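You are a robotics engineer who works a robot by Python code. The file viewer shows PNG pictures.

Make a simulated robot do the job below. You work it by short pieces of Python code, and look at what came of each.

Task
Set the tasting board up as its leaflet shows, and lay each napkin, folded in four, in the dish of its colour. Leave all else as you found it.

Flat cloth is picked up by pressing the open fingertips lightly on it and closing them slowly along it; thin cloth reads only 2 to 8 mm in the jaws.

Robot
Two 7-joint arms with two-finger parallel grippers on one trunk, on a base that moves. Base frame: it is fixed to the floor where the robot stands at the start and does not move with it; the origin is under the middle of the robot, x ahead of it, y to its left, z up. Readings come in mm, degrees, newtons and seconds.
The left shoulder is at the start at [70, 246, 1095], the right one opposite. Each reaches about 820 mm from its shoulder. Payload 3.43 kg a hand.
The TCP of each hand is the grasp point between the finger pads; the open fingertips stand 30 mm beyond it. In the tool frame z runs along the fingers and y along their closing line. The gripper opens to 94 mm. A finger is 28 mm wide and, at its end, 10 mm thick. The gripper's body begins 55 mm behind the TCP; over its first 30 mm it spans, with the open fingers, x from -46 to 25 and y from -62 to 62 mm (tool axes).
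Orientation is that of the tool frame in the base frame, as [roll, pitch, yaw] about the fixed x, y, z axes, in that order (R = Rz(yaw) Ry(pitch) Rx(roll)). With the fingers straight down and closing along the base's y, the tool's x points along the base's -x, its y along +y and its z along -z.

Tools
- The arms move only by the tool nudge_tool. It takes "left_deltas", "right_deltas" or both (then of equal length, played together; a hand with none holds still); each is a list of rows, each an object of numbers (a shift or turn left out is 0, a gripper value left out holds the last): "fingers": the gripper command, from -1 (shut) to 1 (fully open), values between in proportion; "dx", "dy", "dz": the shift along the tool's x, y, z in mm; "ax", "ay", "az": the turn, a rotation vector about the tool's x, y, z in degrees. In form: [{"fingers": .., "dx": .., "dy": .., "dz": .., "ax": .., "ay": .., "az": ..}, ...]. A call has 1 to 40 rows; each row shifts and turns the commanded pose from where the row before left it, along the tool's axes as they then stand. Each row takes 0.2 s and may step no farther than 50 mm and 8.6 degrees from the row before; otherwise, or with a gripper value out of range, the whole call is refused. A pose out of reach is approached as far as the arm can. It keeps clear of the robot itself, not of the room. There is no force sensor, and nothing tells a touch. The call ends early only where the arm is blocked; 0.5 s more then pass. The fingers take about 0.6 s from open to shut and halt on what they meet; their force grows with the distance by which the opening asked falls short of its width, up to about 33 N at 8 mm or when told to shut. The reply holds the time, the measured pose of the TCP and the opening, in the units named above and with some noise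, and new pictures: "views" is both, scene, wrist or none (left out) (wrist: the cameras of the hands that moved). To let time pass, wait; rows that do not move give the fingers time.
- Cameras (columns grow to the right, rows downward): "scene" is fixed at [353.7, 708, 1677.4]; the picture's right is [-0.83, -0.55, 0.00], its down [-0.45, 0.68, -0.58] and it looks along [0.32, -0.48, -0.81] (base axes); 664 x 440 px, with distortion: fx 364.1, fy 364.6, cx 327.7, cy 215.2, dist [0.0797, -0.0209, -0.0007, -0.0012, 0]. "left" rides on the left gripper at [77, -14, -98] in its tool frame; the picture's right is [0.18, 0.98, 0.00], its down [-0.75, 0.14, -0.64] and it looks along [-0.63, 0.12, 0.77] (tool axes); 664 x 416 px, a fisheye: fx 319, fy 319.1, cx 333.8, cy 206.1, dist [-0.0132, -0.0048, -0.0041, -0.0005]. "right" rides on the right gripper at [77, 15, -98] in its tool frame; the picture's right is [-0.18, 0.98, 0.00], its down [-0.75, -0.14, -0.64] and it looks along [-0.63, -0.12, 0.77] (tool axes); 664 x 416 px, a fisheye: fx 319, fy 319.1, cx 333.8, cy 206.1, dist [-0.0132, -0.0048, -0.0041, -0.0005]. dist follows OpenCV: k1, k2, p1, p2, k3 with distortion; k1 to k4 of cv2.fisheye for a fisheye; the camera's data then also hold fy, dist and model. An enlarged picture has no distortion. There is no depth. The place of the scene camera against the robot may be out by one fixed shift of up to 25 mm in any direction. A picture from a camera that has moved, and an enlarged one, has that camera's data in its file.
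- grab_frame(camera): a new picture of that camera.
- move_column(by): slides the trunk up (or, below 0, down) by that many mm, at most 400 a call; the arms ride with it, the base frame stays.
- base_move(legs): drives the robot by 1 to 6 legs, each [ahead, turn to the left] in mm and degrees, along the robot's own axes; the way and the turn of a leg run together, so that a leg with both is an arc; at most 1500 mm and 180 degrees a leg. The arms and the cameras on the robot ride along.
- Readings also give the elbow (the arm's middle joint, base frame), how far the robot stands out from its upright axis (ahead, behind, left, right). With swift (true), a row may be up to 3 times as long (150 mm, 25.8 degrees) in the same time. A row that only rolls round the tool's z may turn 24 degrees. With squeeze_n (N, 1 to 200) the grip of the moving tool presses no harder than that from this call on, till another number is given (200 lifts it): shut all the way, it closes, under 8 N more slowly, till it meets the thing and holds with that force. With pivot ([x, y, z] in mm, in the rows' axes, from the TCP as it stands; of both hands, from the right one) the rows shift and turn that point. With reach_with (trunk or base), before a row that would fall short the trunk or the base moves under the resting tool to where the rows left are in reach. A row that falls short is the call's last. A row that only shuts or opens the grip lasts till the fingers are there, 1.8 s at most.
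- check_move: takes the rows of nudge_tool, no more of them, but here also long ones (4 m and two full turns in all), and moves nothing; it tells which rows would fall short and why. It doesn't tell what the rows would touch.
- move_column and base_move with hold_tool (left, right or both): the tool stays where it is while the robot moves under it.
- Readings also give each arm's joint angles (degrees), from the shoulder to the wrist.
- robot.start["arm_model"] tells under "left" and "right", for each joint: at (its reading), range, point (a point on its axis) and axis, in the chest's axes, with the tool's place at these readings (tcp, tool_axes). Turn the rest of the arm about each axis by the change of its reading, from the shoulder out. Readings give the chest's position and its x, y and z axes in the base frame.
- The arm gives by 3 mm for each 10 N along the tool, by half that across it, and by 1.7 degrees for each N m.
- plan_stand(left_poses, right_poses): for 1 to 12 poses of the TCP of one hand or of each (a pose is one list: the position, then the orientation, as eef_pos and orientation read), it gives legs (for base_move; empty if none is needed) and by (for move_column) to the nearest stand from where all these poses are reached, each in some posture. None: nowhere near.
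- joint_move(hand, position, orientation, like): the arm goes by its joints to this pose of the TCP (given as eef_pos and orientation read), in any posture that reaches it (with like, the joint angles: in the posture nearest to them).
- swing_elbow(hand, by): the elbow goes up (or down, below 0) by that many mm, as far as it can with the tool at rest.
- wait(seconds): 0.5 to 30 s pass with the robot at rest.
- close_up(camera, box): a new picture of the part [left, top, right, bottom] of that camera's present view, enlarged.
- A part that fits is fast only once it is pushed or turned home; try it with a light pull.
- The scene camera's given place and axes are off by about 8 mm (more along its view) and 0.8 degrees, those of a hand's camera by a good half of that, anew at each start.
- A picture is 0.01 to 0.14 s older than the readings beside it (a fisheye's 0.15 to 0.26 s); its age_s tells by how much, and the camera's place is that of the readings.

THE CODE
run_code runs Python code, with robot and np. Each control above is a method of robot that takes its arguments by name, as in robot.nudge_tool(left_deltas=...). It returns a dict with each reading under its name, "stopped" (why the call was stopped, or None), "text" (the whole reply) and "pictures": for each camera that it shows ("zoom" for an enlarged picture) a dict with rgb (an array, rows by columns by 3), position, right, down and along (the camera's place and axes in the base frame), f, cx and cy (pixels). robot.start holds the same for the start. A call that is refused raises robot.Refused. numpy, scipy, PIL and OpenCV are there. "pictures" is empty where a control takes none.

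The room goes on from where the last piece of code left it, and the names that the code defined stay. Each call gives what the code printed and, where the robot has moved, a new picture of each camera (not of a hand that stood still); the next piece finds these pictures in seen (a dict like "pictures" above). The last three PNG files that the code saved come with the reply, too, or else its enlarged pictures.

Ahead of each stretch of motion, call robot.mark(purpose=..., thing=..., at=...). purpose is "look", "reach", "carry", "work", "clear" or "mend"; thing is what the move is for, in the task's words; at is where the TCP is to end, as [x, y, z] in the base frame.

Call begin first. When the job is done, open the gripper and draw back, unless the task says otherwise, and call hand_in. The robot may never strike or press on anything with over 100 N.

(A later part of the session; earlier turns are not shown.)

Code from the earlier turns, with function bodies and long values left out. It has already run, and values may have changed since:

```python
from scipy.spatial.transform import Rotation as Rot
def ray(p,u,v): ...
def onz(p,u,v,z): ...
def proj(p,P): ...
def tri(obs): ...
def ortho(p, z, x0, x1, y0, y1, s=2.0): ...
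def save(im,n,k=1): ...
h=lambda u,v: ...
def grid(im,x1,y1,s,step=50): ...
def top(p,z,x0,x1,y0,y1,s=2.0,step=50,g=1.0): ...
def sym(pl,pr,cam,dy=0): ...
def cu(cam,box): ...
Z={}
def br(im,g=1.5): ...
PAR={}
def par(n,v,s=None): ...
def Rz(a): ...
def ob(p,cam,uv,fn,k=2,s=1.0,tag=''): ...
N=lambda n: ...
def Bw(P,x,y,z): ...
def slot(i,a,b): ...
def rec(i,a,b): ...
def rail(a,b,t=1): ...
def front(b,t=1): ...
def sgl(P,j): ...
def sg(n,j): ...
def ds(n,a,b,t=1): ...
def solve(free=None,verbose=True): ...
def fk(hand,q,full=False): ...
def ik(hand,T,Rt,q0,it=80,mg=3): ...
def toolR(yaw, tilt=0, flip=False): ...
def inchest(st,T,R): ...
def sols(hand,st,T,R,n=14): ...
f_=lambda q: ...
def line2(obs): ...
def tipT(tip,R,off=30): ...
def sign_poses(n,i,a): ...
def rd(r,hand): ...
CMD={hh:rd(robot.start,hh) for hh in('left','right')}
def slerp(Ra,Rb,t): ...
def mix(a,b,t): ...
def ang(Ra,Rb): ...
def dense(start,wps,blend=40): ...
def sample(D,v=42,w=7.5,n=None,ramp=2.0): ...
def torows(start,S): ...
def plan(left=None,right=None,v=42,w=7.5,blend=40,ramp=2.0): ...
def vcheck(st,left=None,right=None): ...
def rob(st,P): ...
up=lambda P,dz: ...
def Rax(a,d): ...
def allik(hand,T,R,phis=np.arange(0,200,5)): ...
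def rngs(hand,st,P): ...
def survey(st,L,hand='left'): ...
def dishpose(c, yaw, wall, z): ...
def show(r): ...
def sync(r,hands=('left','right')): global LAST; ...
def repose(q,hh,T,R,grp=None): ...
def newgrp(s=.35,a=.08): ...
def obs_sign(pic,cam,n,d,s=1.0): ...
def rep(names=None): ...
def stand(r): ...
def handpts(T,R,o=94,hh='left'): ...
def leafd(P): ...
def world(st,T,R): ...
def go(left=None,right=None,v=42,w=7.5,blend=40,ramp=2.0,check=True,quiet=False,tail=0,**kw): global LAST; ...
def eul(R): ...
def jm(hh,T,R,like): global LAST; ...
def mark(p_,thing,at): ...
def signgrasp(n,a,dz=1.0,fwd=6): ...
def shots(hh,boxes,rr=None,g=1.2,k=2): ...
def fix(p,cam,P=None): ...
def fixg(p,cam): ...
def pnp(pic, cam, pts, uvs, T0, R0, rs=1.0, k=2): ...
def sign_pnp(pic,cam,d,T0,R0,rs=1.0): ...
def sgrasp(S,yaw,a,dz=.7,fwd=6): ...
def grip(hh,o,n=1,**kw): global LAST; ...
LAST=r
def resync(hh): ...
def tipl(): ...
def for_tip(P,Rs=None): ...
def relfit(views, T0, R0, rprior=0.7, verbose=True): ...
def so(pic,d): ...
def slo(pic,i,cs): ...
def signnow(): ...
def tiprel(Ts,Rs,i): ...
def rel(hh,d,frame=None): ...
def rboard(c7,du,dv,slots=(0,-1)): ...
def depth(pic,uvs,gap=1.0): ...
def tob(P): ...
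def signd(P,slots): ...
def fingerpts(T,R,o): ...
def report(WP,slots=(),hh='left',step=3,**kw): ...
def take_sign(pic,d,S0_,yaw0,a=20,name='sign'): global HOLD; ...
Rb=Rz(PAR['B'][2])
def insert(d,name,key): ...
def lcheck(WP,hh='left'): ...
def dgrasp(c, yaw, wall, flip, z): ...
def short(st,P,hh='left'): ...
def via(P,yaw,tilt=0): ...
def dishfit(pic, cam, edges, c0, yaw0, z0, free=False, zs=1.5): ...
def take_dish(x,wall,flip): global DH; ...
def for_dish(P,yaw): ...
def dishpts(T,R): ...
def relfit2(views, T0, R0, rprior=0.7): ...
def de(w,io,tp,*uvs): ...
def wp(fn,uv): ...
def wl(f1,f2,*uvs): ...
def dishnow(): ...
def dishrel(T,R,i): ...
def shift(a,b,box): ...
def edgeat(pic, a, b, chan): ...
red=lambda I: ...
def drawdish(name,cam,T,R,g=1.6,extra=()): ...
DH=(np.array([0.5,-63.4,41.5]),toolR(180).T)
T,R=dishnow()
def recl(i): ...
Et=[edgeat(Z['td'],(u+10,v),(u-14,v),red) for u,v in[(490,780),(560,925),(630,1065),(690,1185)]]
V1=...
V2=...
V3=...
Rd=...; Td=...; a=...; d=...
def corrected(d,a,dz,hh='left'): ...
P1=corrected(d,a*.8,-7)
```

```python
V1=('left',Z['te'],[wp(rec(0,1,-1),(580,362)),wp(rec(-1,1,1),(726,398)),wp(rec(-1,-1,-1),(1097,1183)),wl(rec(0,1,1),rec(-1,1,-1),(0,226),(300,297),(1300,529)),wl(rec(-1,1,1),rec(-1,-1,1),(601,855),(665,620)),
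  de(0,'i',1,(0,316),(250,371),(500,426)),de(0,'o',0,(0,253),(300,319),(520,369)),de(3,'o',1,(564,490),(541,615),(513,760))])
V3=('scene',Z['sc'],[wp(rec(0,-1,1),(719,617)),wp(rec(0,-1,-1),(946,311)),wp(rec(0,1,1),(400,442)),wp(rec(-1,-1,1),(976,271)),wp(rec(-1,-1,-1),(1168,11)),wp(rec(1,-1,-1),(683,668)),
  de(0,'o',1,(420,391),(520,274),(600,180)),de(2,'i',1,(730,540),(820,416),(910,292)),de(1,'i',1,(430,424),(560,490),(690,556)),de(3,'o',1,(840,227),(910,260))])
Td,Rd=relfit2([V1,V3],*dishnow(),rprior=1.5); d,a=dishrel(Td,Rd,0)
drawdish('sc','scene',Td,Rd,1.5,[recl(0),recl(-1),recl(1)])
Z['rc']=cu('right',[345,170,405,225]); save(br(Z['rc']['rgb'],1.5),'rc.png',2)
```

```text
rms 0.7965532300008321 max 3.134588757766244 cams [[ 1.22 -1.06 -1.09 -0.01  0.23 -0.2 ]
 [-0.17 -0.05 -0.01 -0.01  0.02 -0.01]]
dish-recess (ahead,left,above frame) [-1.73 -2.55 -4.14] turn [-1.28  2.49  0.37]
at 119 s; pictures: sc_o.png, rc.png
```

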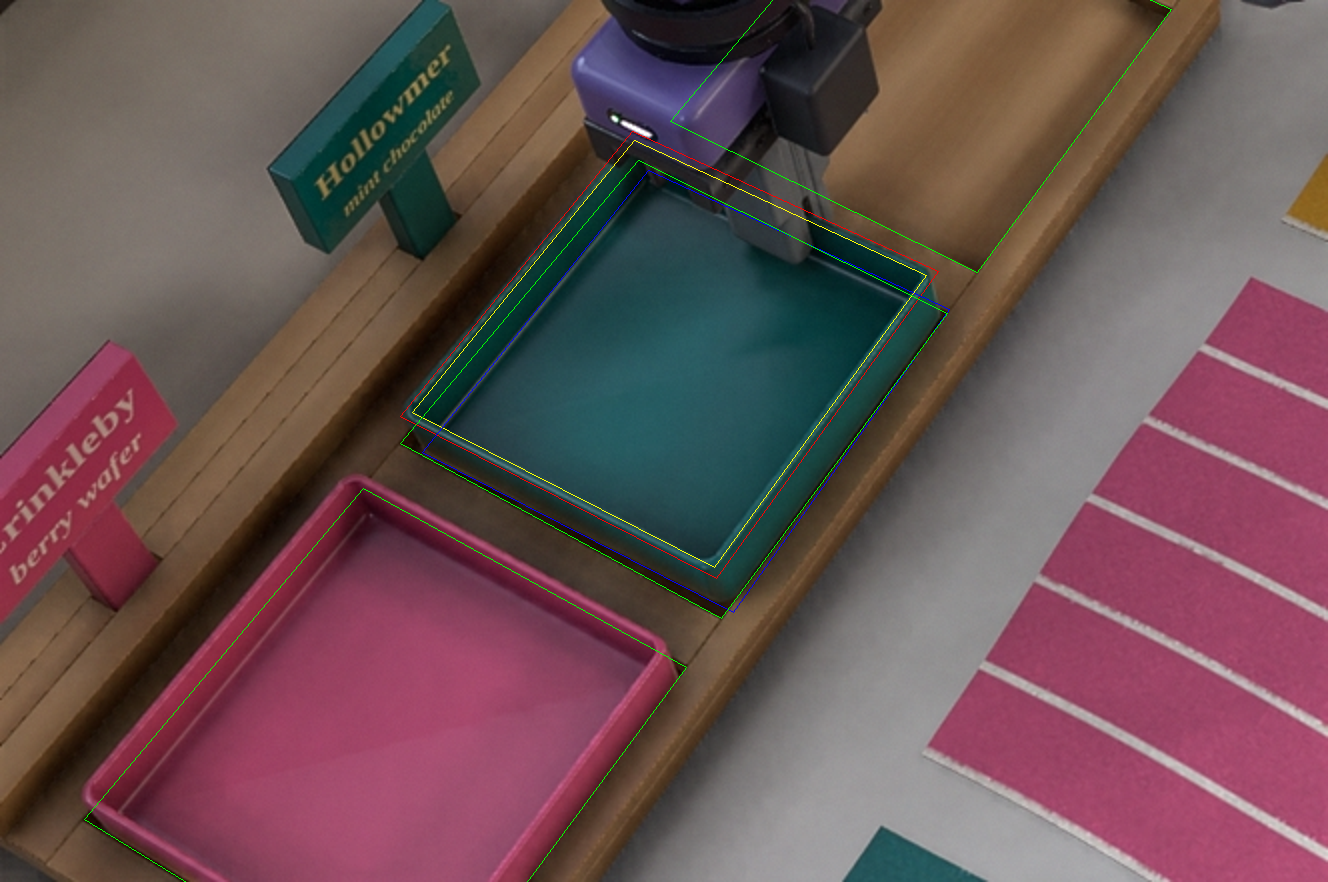

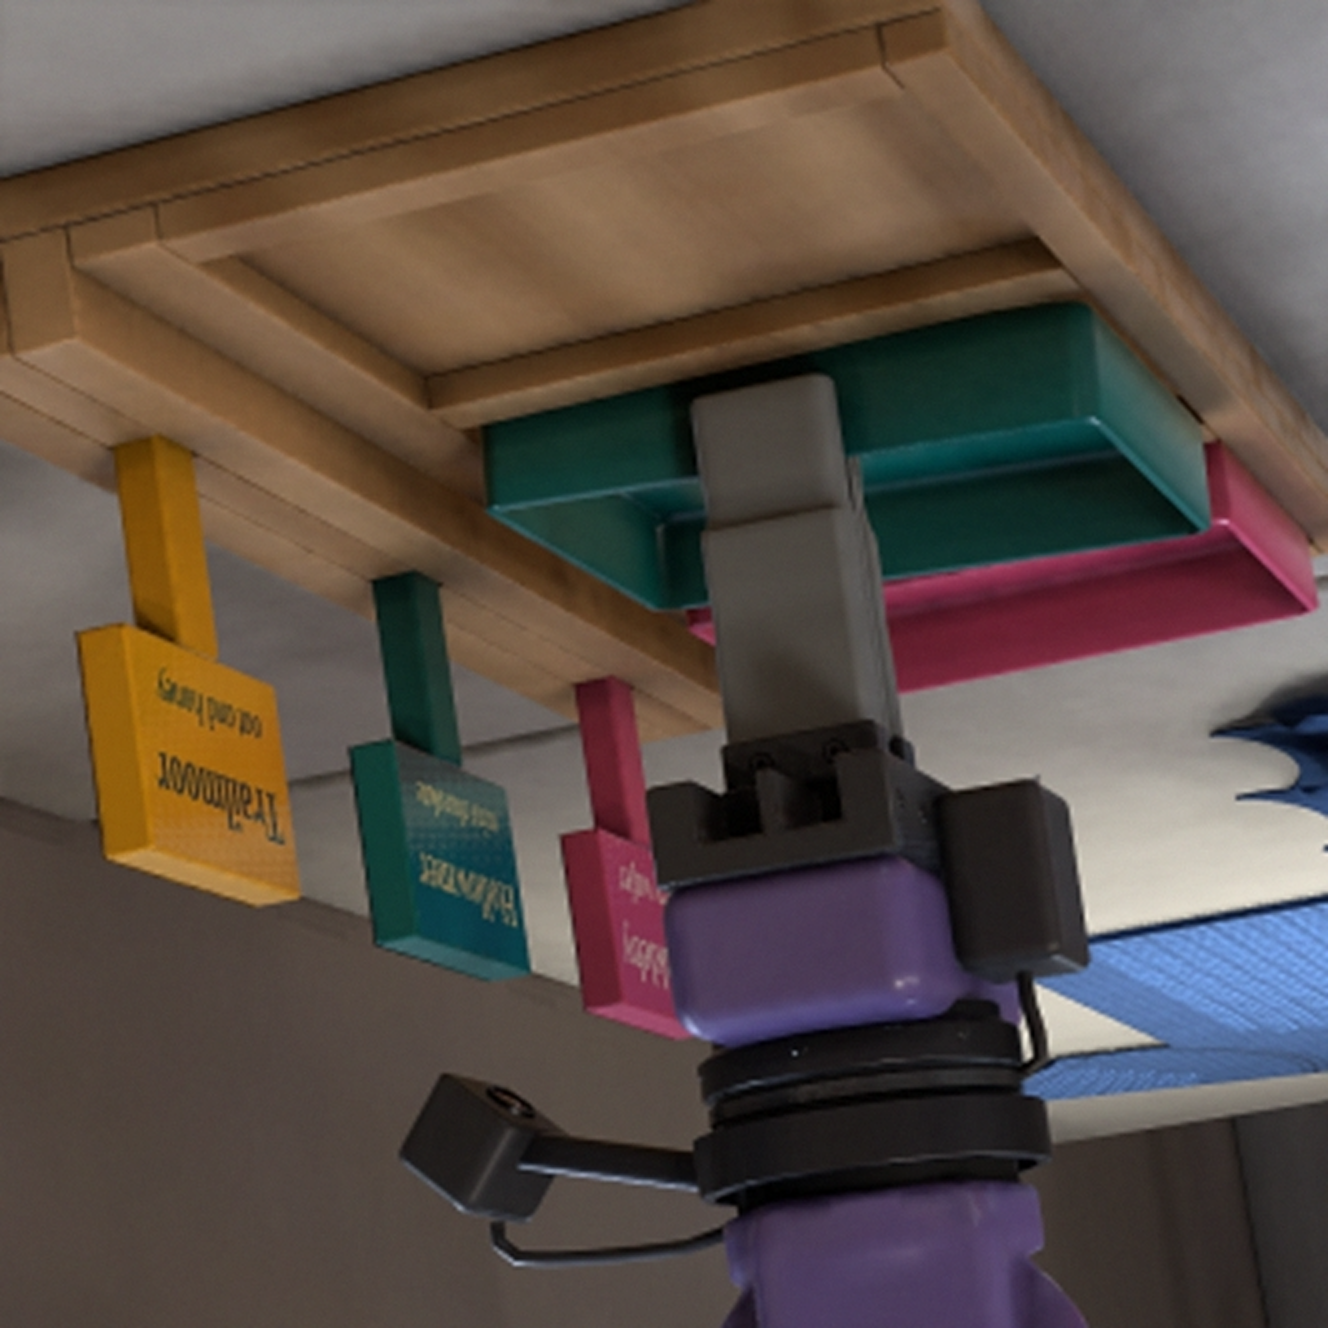

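```python
mark('work','teal dish',rel('left',[1.7,2.2,-3])[0])
r=go(left=[rel('left',[.8,1.0,3]),rel('left',[1.7,2.0,3]),rel('left',[1.7,2.0,-1.5])],v=2.5,blend=1,tail=2)
dishrel(*dishnow(),0)
shots('left',{'te':[200,0,520,270]},g=1.5)
Z['sc']=cu('scene',[190,200,300,310]); save(br(Z['sc']['rgb'],1.5),'sc.png',2)
```

```text
8 rows
None t 120.7 base [390.7, -107.9, -20.0] chest [389.4, -107.8, 1200.2]
  left [830.9 328.9 856.9] [179.9, 0.9, 5.7] open 2.1 err [ 1.5  -1.59  5.96] [ 0.23  0.74 -0.01] q [ 37. 113. 101. 111.  81.  56.   8.] elbow [ 588.  379. 1272.]
  right [ 737.3 -539.4 1059.3] [-180.0, 40.0, -100.0] open 93.9 err [-2.7  0.6 -0.7] [-0. -0.  0.] q [129.  70.  45.  98. -12. -88. -61.] elbow [ 382. -646. 1261.]
dish-recess (ahead,left,above frame) [ 1.4   0.18 -3.71] turn [-0.1   0.9   0.16]
left given cam offset [ 75.49 -15.26 -97.82]
at 121 s; pictures: scene, te.png, sc.png
```

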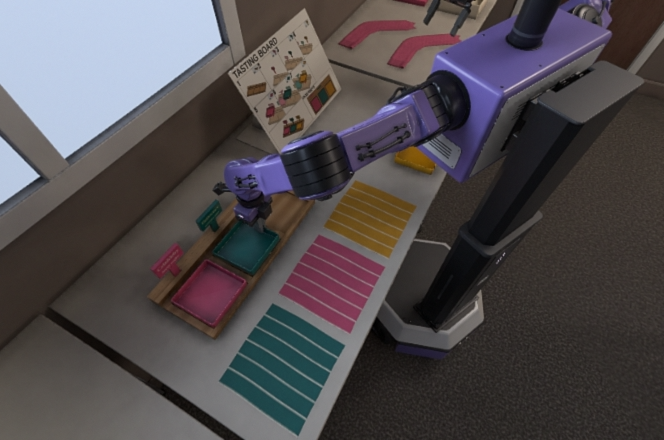

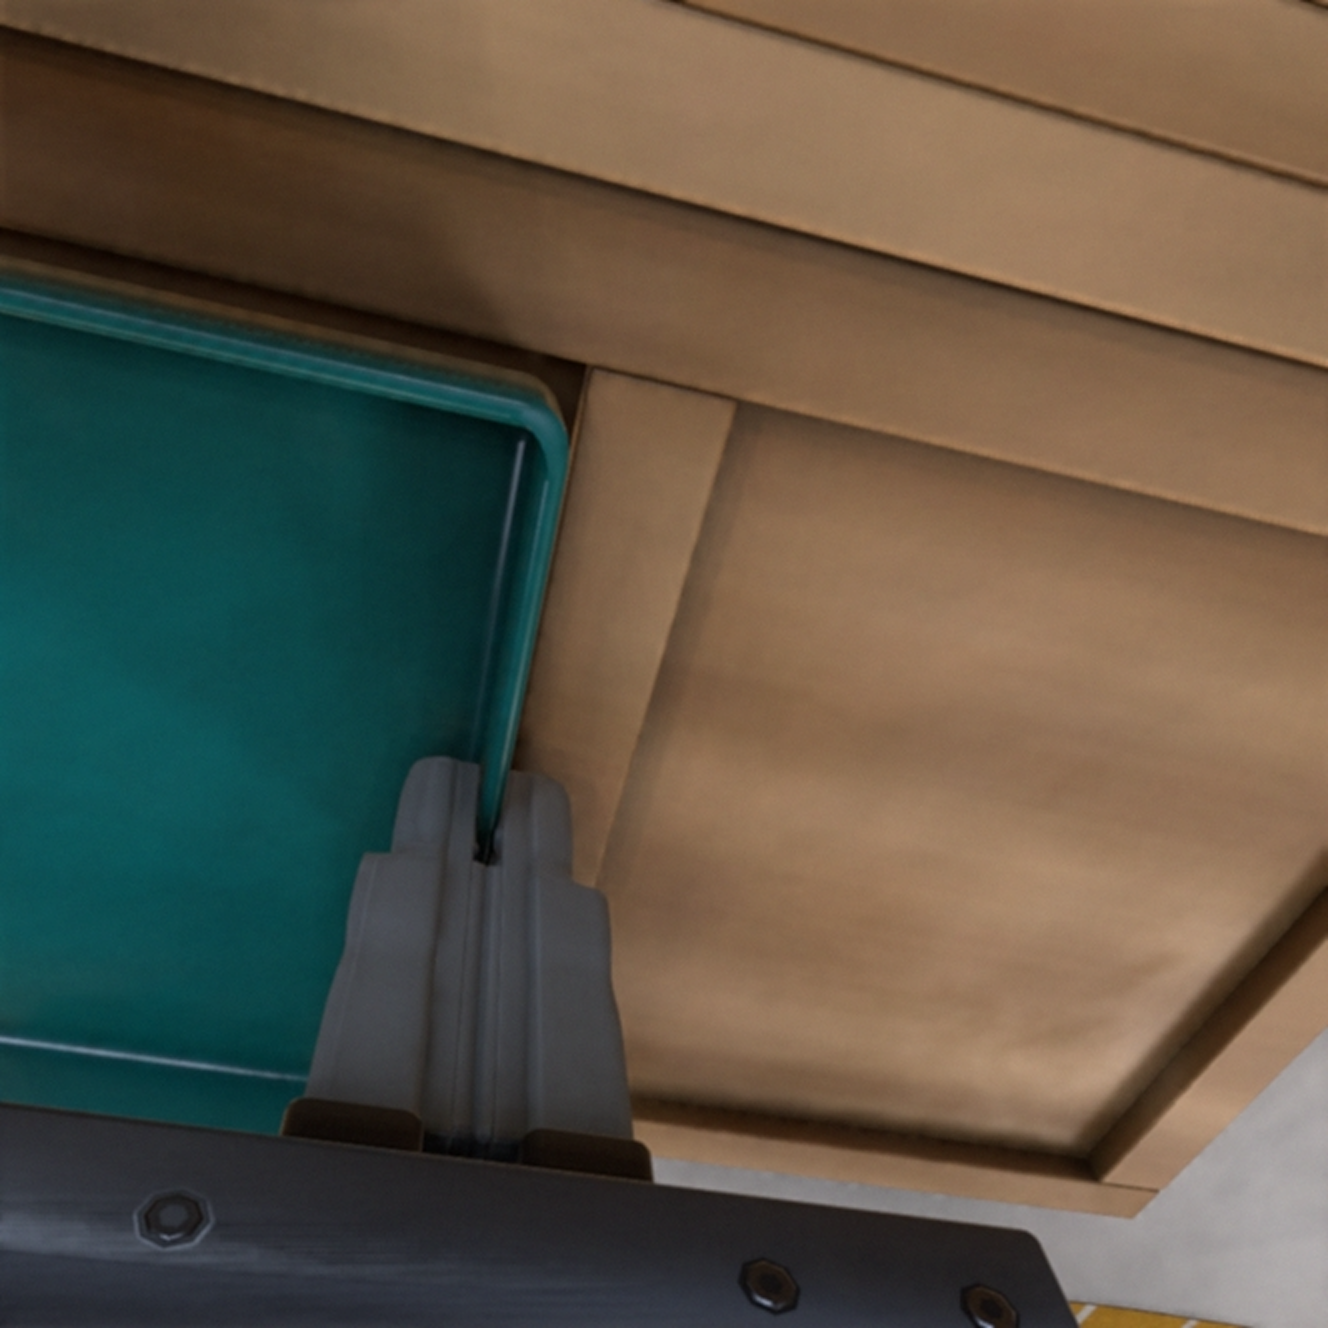

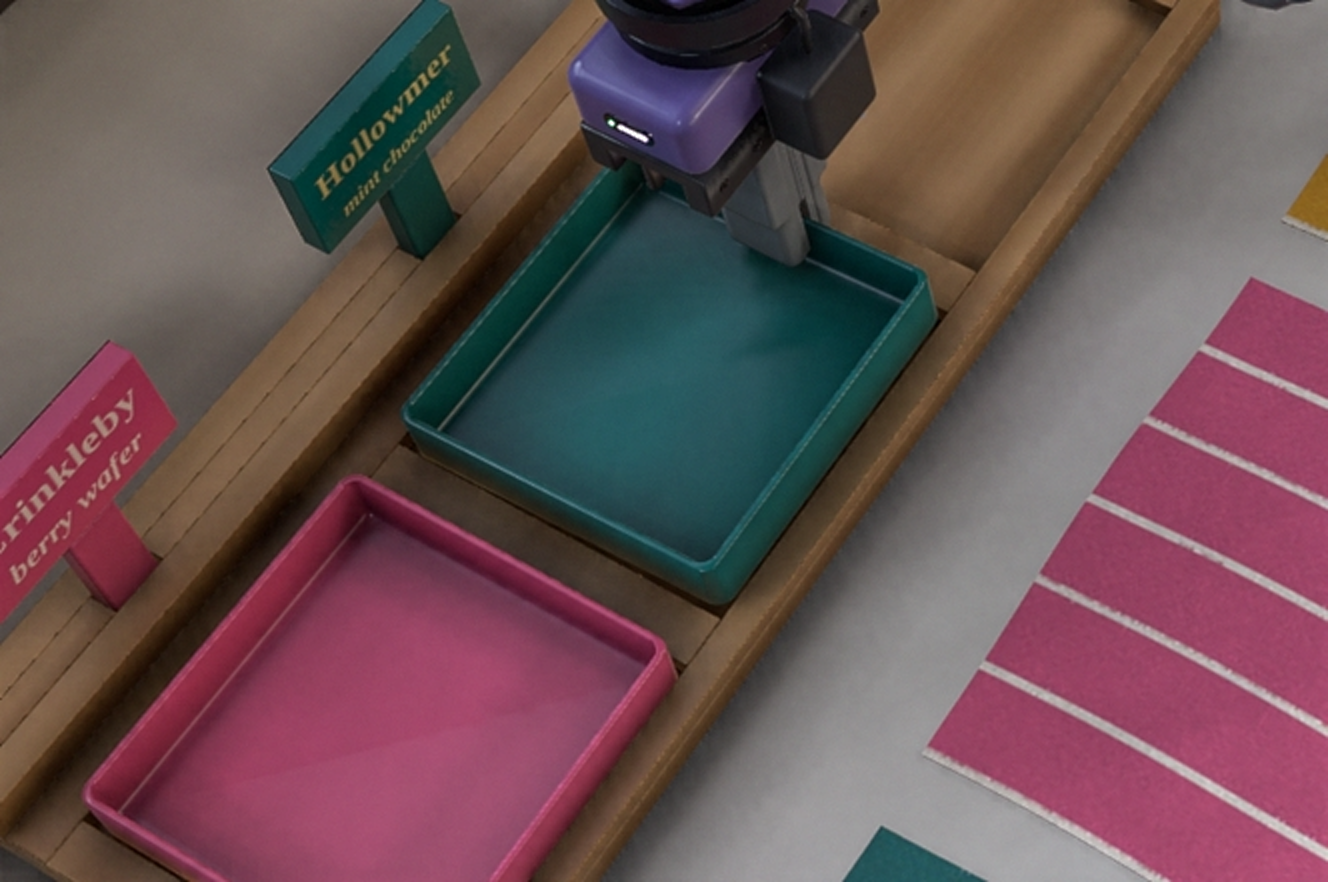

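```python
V1=('left',Z['te'],[wp(rec(0,1,-1),(589,366)),wp(rec(-1,1,1),(736,402)),wp(rec(-1,-1,-1),(1104,1184)),wl(rec(0,1,1),rec(-1,1,-1),(0,228),(300,299),(1300,531)),wl(rec(-1,1,1),rec(-1,-1,1),(608,855),(673,620)),
  de(0,'i',1,(0,315),(250,370),(500,426)),de(0,'o',0,(0,254),(300,320),(520,370)),de(3,'o',1,(563,490),(540,615),(512,760))])
V3=('scene',Z['sc'],[wp(rec(0,-1,1),(719,617)),wp(rec(0,-1,-1),(946,311)),wp(rec(0,1,1),(400,442)),wp(rec(-1,-1,1),(976,271)),wp(rec(-1,-1,-1),(1168,11)),wp(rec(1,-1,-1),(683,668)),
  de(0,'o',1,(416,393),(516,276),(596,182)),de(2,'i',1,(727,543),(817,419),(907,295)),de(1,'i',1,(426,426),(556,492),(686,558)),de(3,'o',1,(837,230),(907,263))])
Td,Rd=relfit2([V1,V3],*dishnow(),rprior=1.5); d,a=dishrel(Td,Rd,0)
Z['s2']=cu('scene',[235,225,285,275]); save(br(Z['s2']['rgb'],1.9),'s2.png',2)
Z['rc']=cu('right',[375,172,405,202]); save(br(Z['rc']['rgb'],1.7),'rc.png',2)
shots('left',{'tf':[60,130,260,260]},g=1.6)
```

```text
rms 0.6913345642918494 max 2.310121505322551 cams [[ 0.15 -1.03 -1.01  0.2   0.19 -0.14]
 [-0.17 -0.05 -0.02 -0.01  0.02 -0.01]]
dish-recess (ahead,left,above frame) [-1.55 -1.07 -4.02] turn [-1.05  2.65  0.28]
left given cam offset [ 75.49 -15.26 -97.82]
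at 121 s; pictures: s2.png, rc.png, tf.png
```

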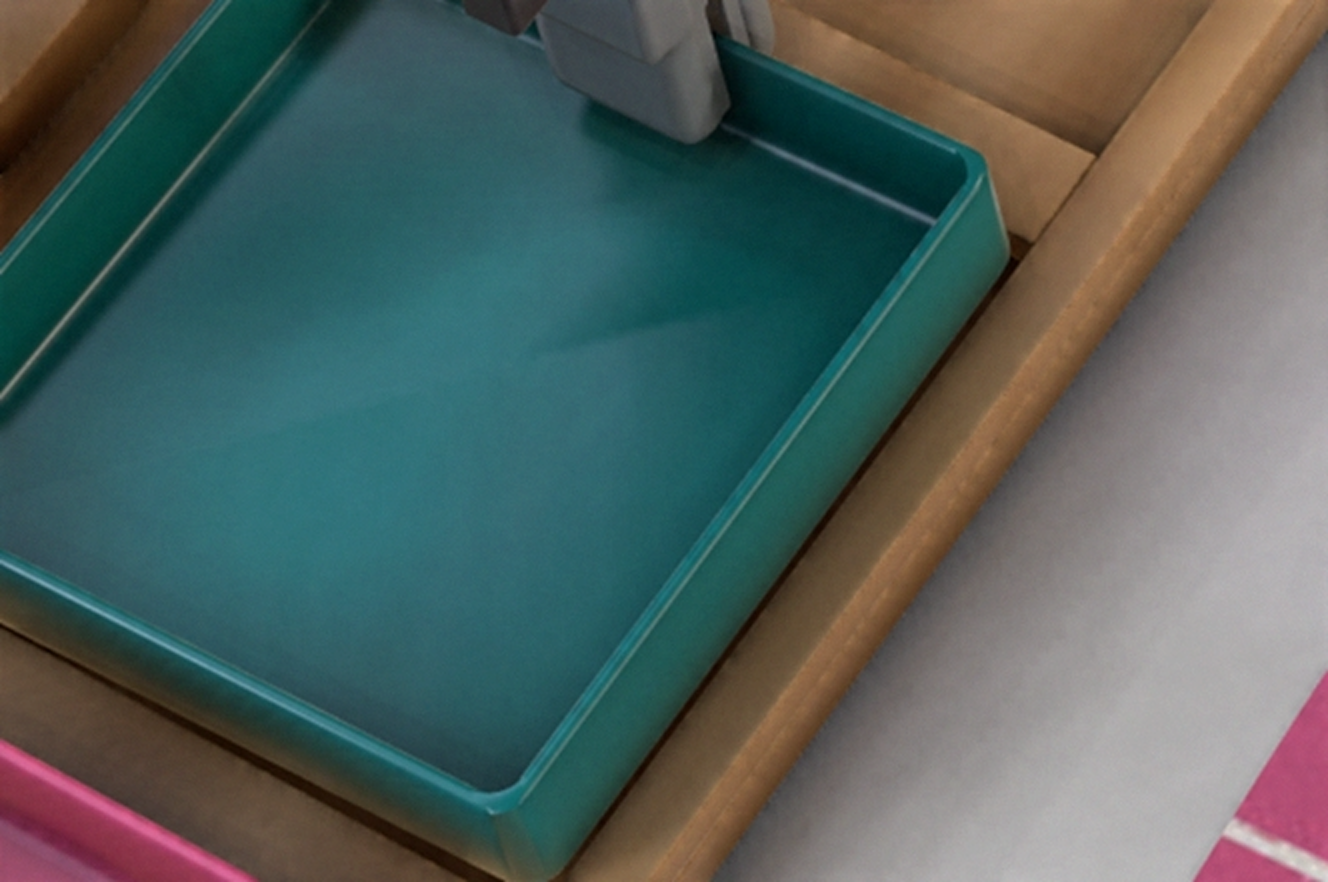

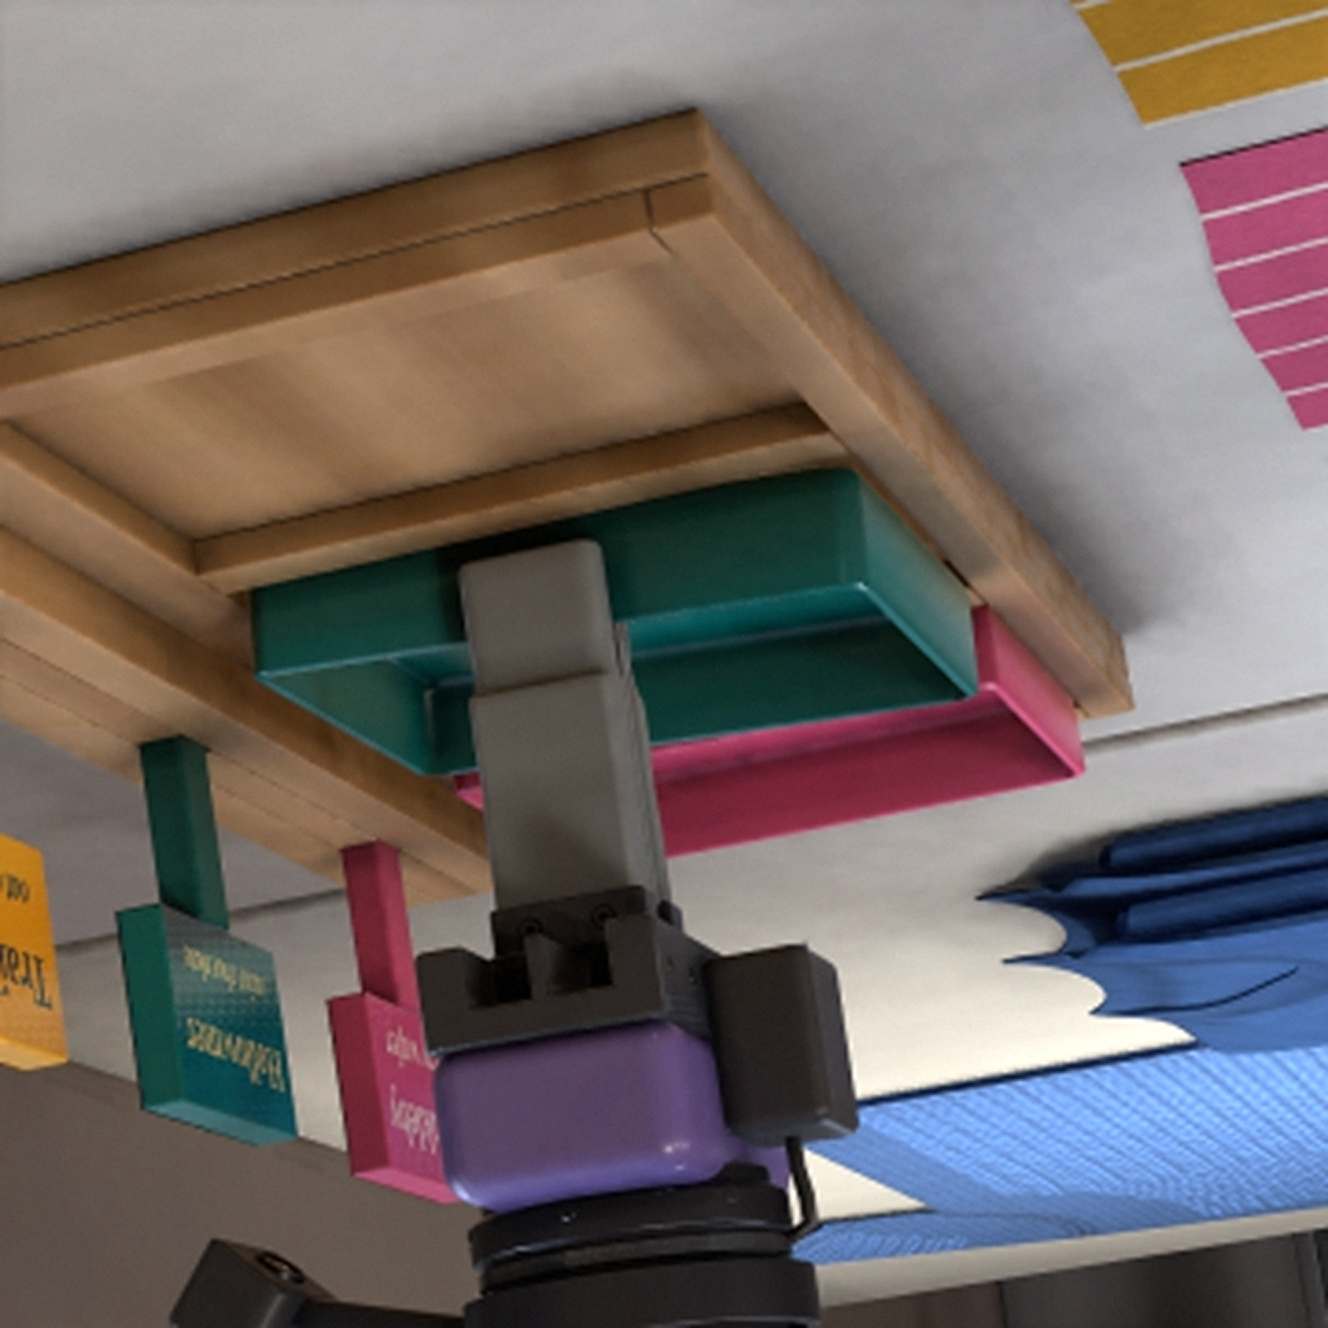

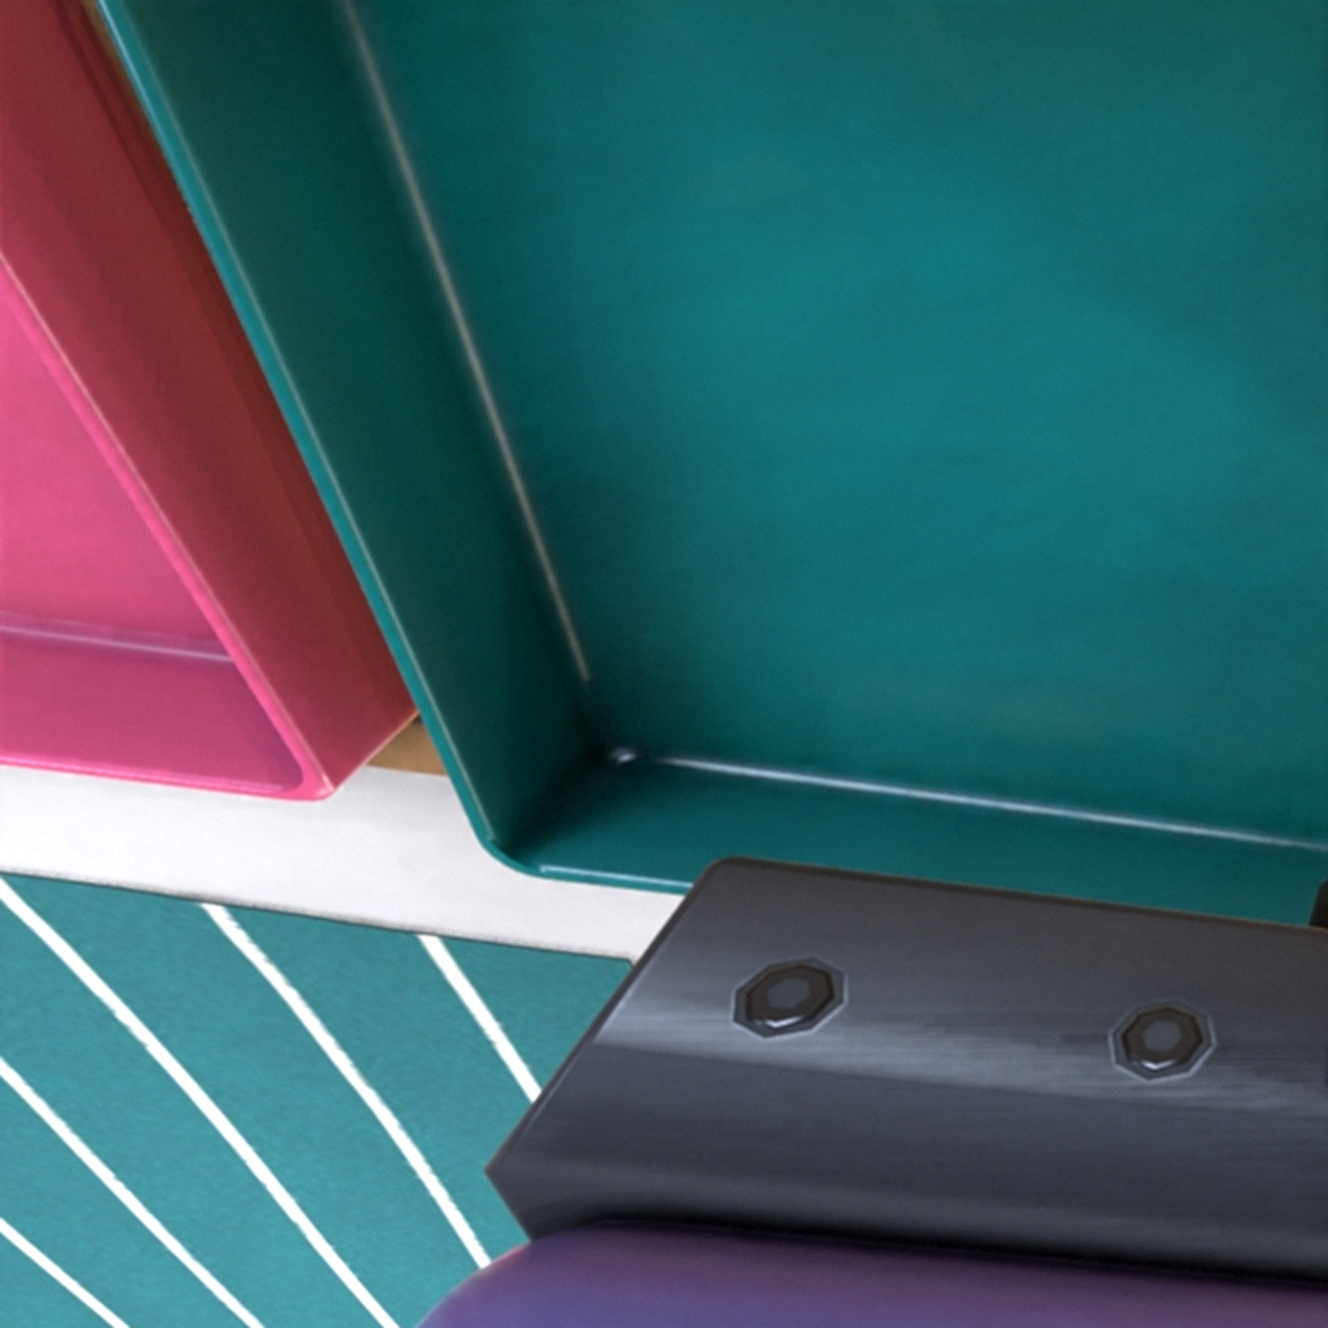

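```python
r=go(left=[rel('left',[.6,.2,4]),rel('left',[2.0,.4,4]),rel('left',[2.0,.4,-1.0])],v=2.5,blend=1,tail=2)
dishrel(*dishnow(),0)
shots('left',{'te':[200,0,520,270]},g=1.5)
Z['sc']=cu('scene',[190,200,300,310]); save(br(Z['sc']['rgb'],1.5),'sc.png',2)
```

```text
8 rows
None t 122.4 base [390.7, -107.9, -20.0] chest [390.6, -107.9, 1199.4]
  left [832.  329.7 855.1] [180.0, -0.5, 5.9] open 2.1 err [ 0.65 -1.39  5.16] [ 0.47 -0.64  0.2 ] q [ 37. 113. 100. 112.  80.  54.  10.] elbow [ 587.  379. 1271.]
  right [ 737.9 -539.  1060.2] [-180.0, 40.0, -100.0] open 93.9 err [-2.1  1.   0.2] [-0. -0.  0.] q [129.  70.  45.  98. -12. -88. -61.] elbow [ 387. -648. 1258.]
dish-recess (ahead,left,above frame) [ 3.37  0.95 -5.39] turn [ 0.   -0.5   0.35]
left given cam offset [ 75.44 -16.32 -98.55]
at 122 s; pictures: scene, te.png, sc.png
```

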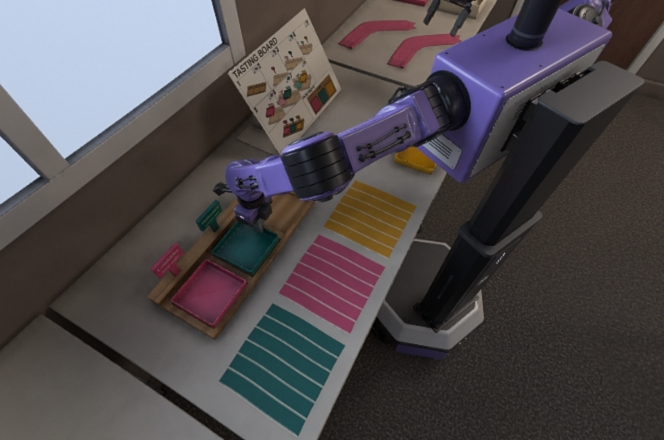

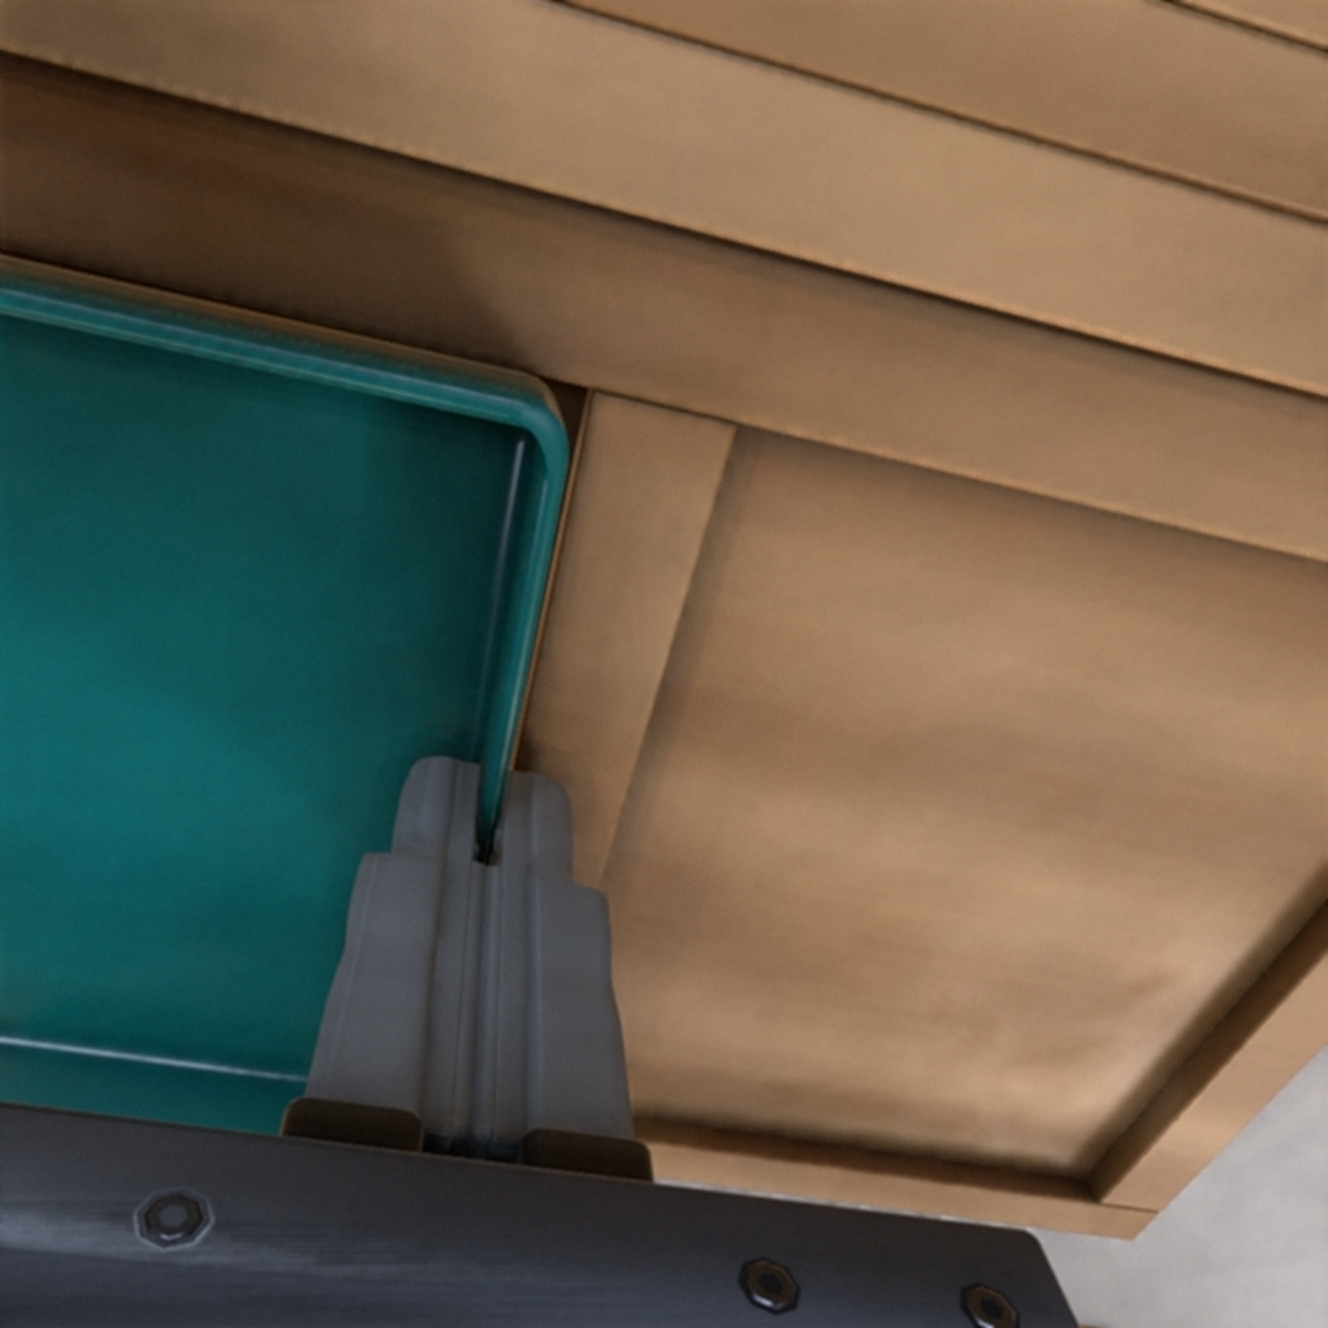

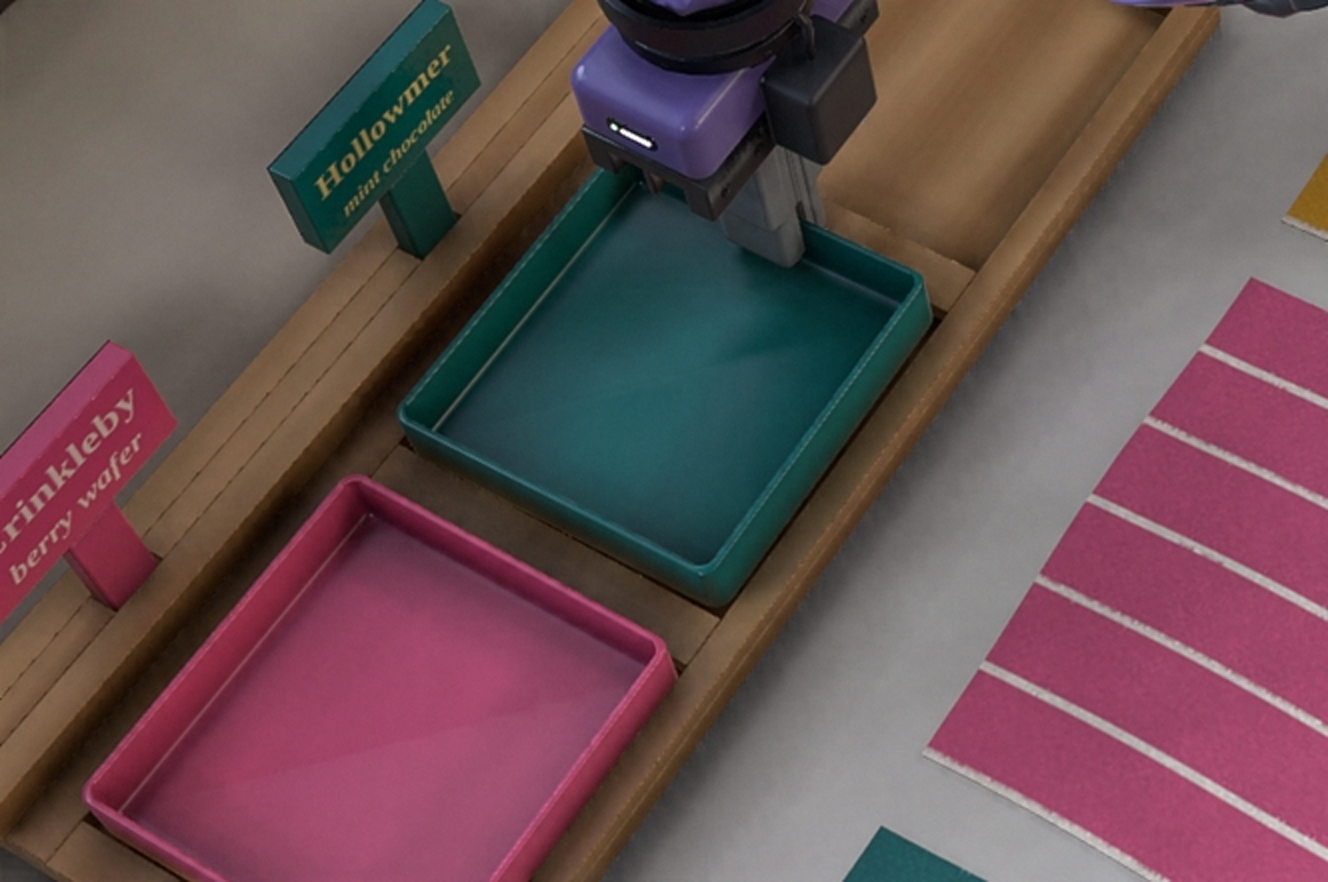

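```python
P1=corrected([0.6,0],[0,1.6,0],-3.5)
r=go(left=[P1],v=1.5,w=.8,tail=2)
dishrel(*dishnow(),0)
Z['sc']=cu('scene',[190,200,300,310]); save(br(Z['sc']['rgb'],1.5),'sc.png',2)
Z['rc']=cu('right',[345,170,405,225]); save(br(Z['rc']['rgb'],1.5),'rc.png',2)
```

```text
7 rows
None t 123.9 base [390.7, -107.9, -20.0] chest [390.4, -108.3, 1199.4]
  left [831.5 330.7 852.1] [-180.0, -2.0, 5.8] open 2.1 err [ 1.91 -0.21  5.68] [ 0.46 -0.54  0.11] q [ 38. 114.  99. 112.  80.  52.  12.] elbow [ 586.  382. 1275.]
  right [ 737.7 -539.5 1060.1] [-180.0, 40.0, -100.0] open 93.9 err [-2.3  0.5  0.1] [-0. -0.  0.] q [129.  70.  45.  98. -12. -88. -61.] elbow [ 387. -646. 1258.]
dish-recess (ahead,left,above frame) [ 4.16  1.99 -8.35] turn [ 0.   -2.    0.25]
at 124 s; pictures: scene, sc.png, rc.png
```

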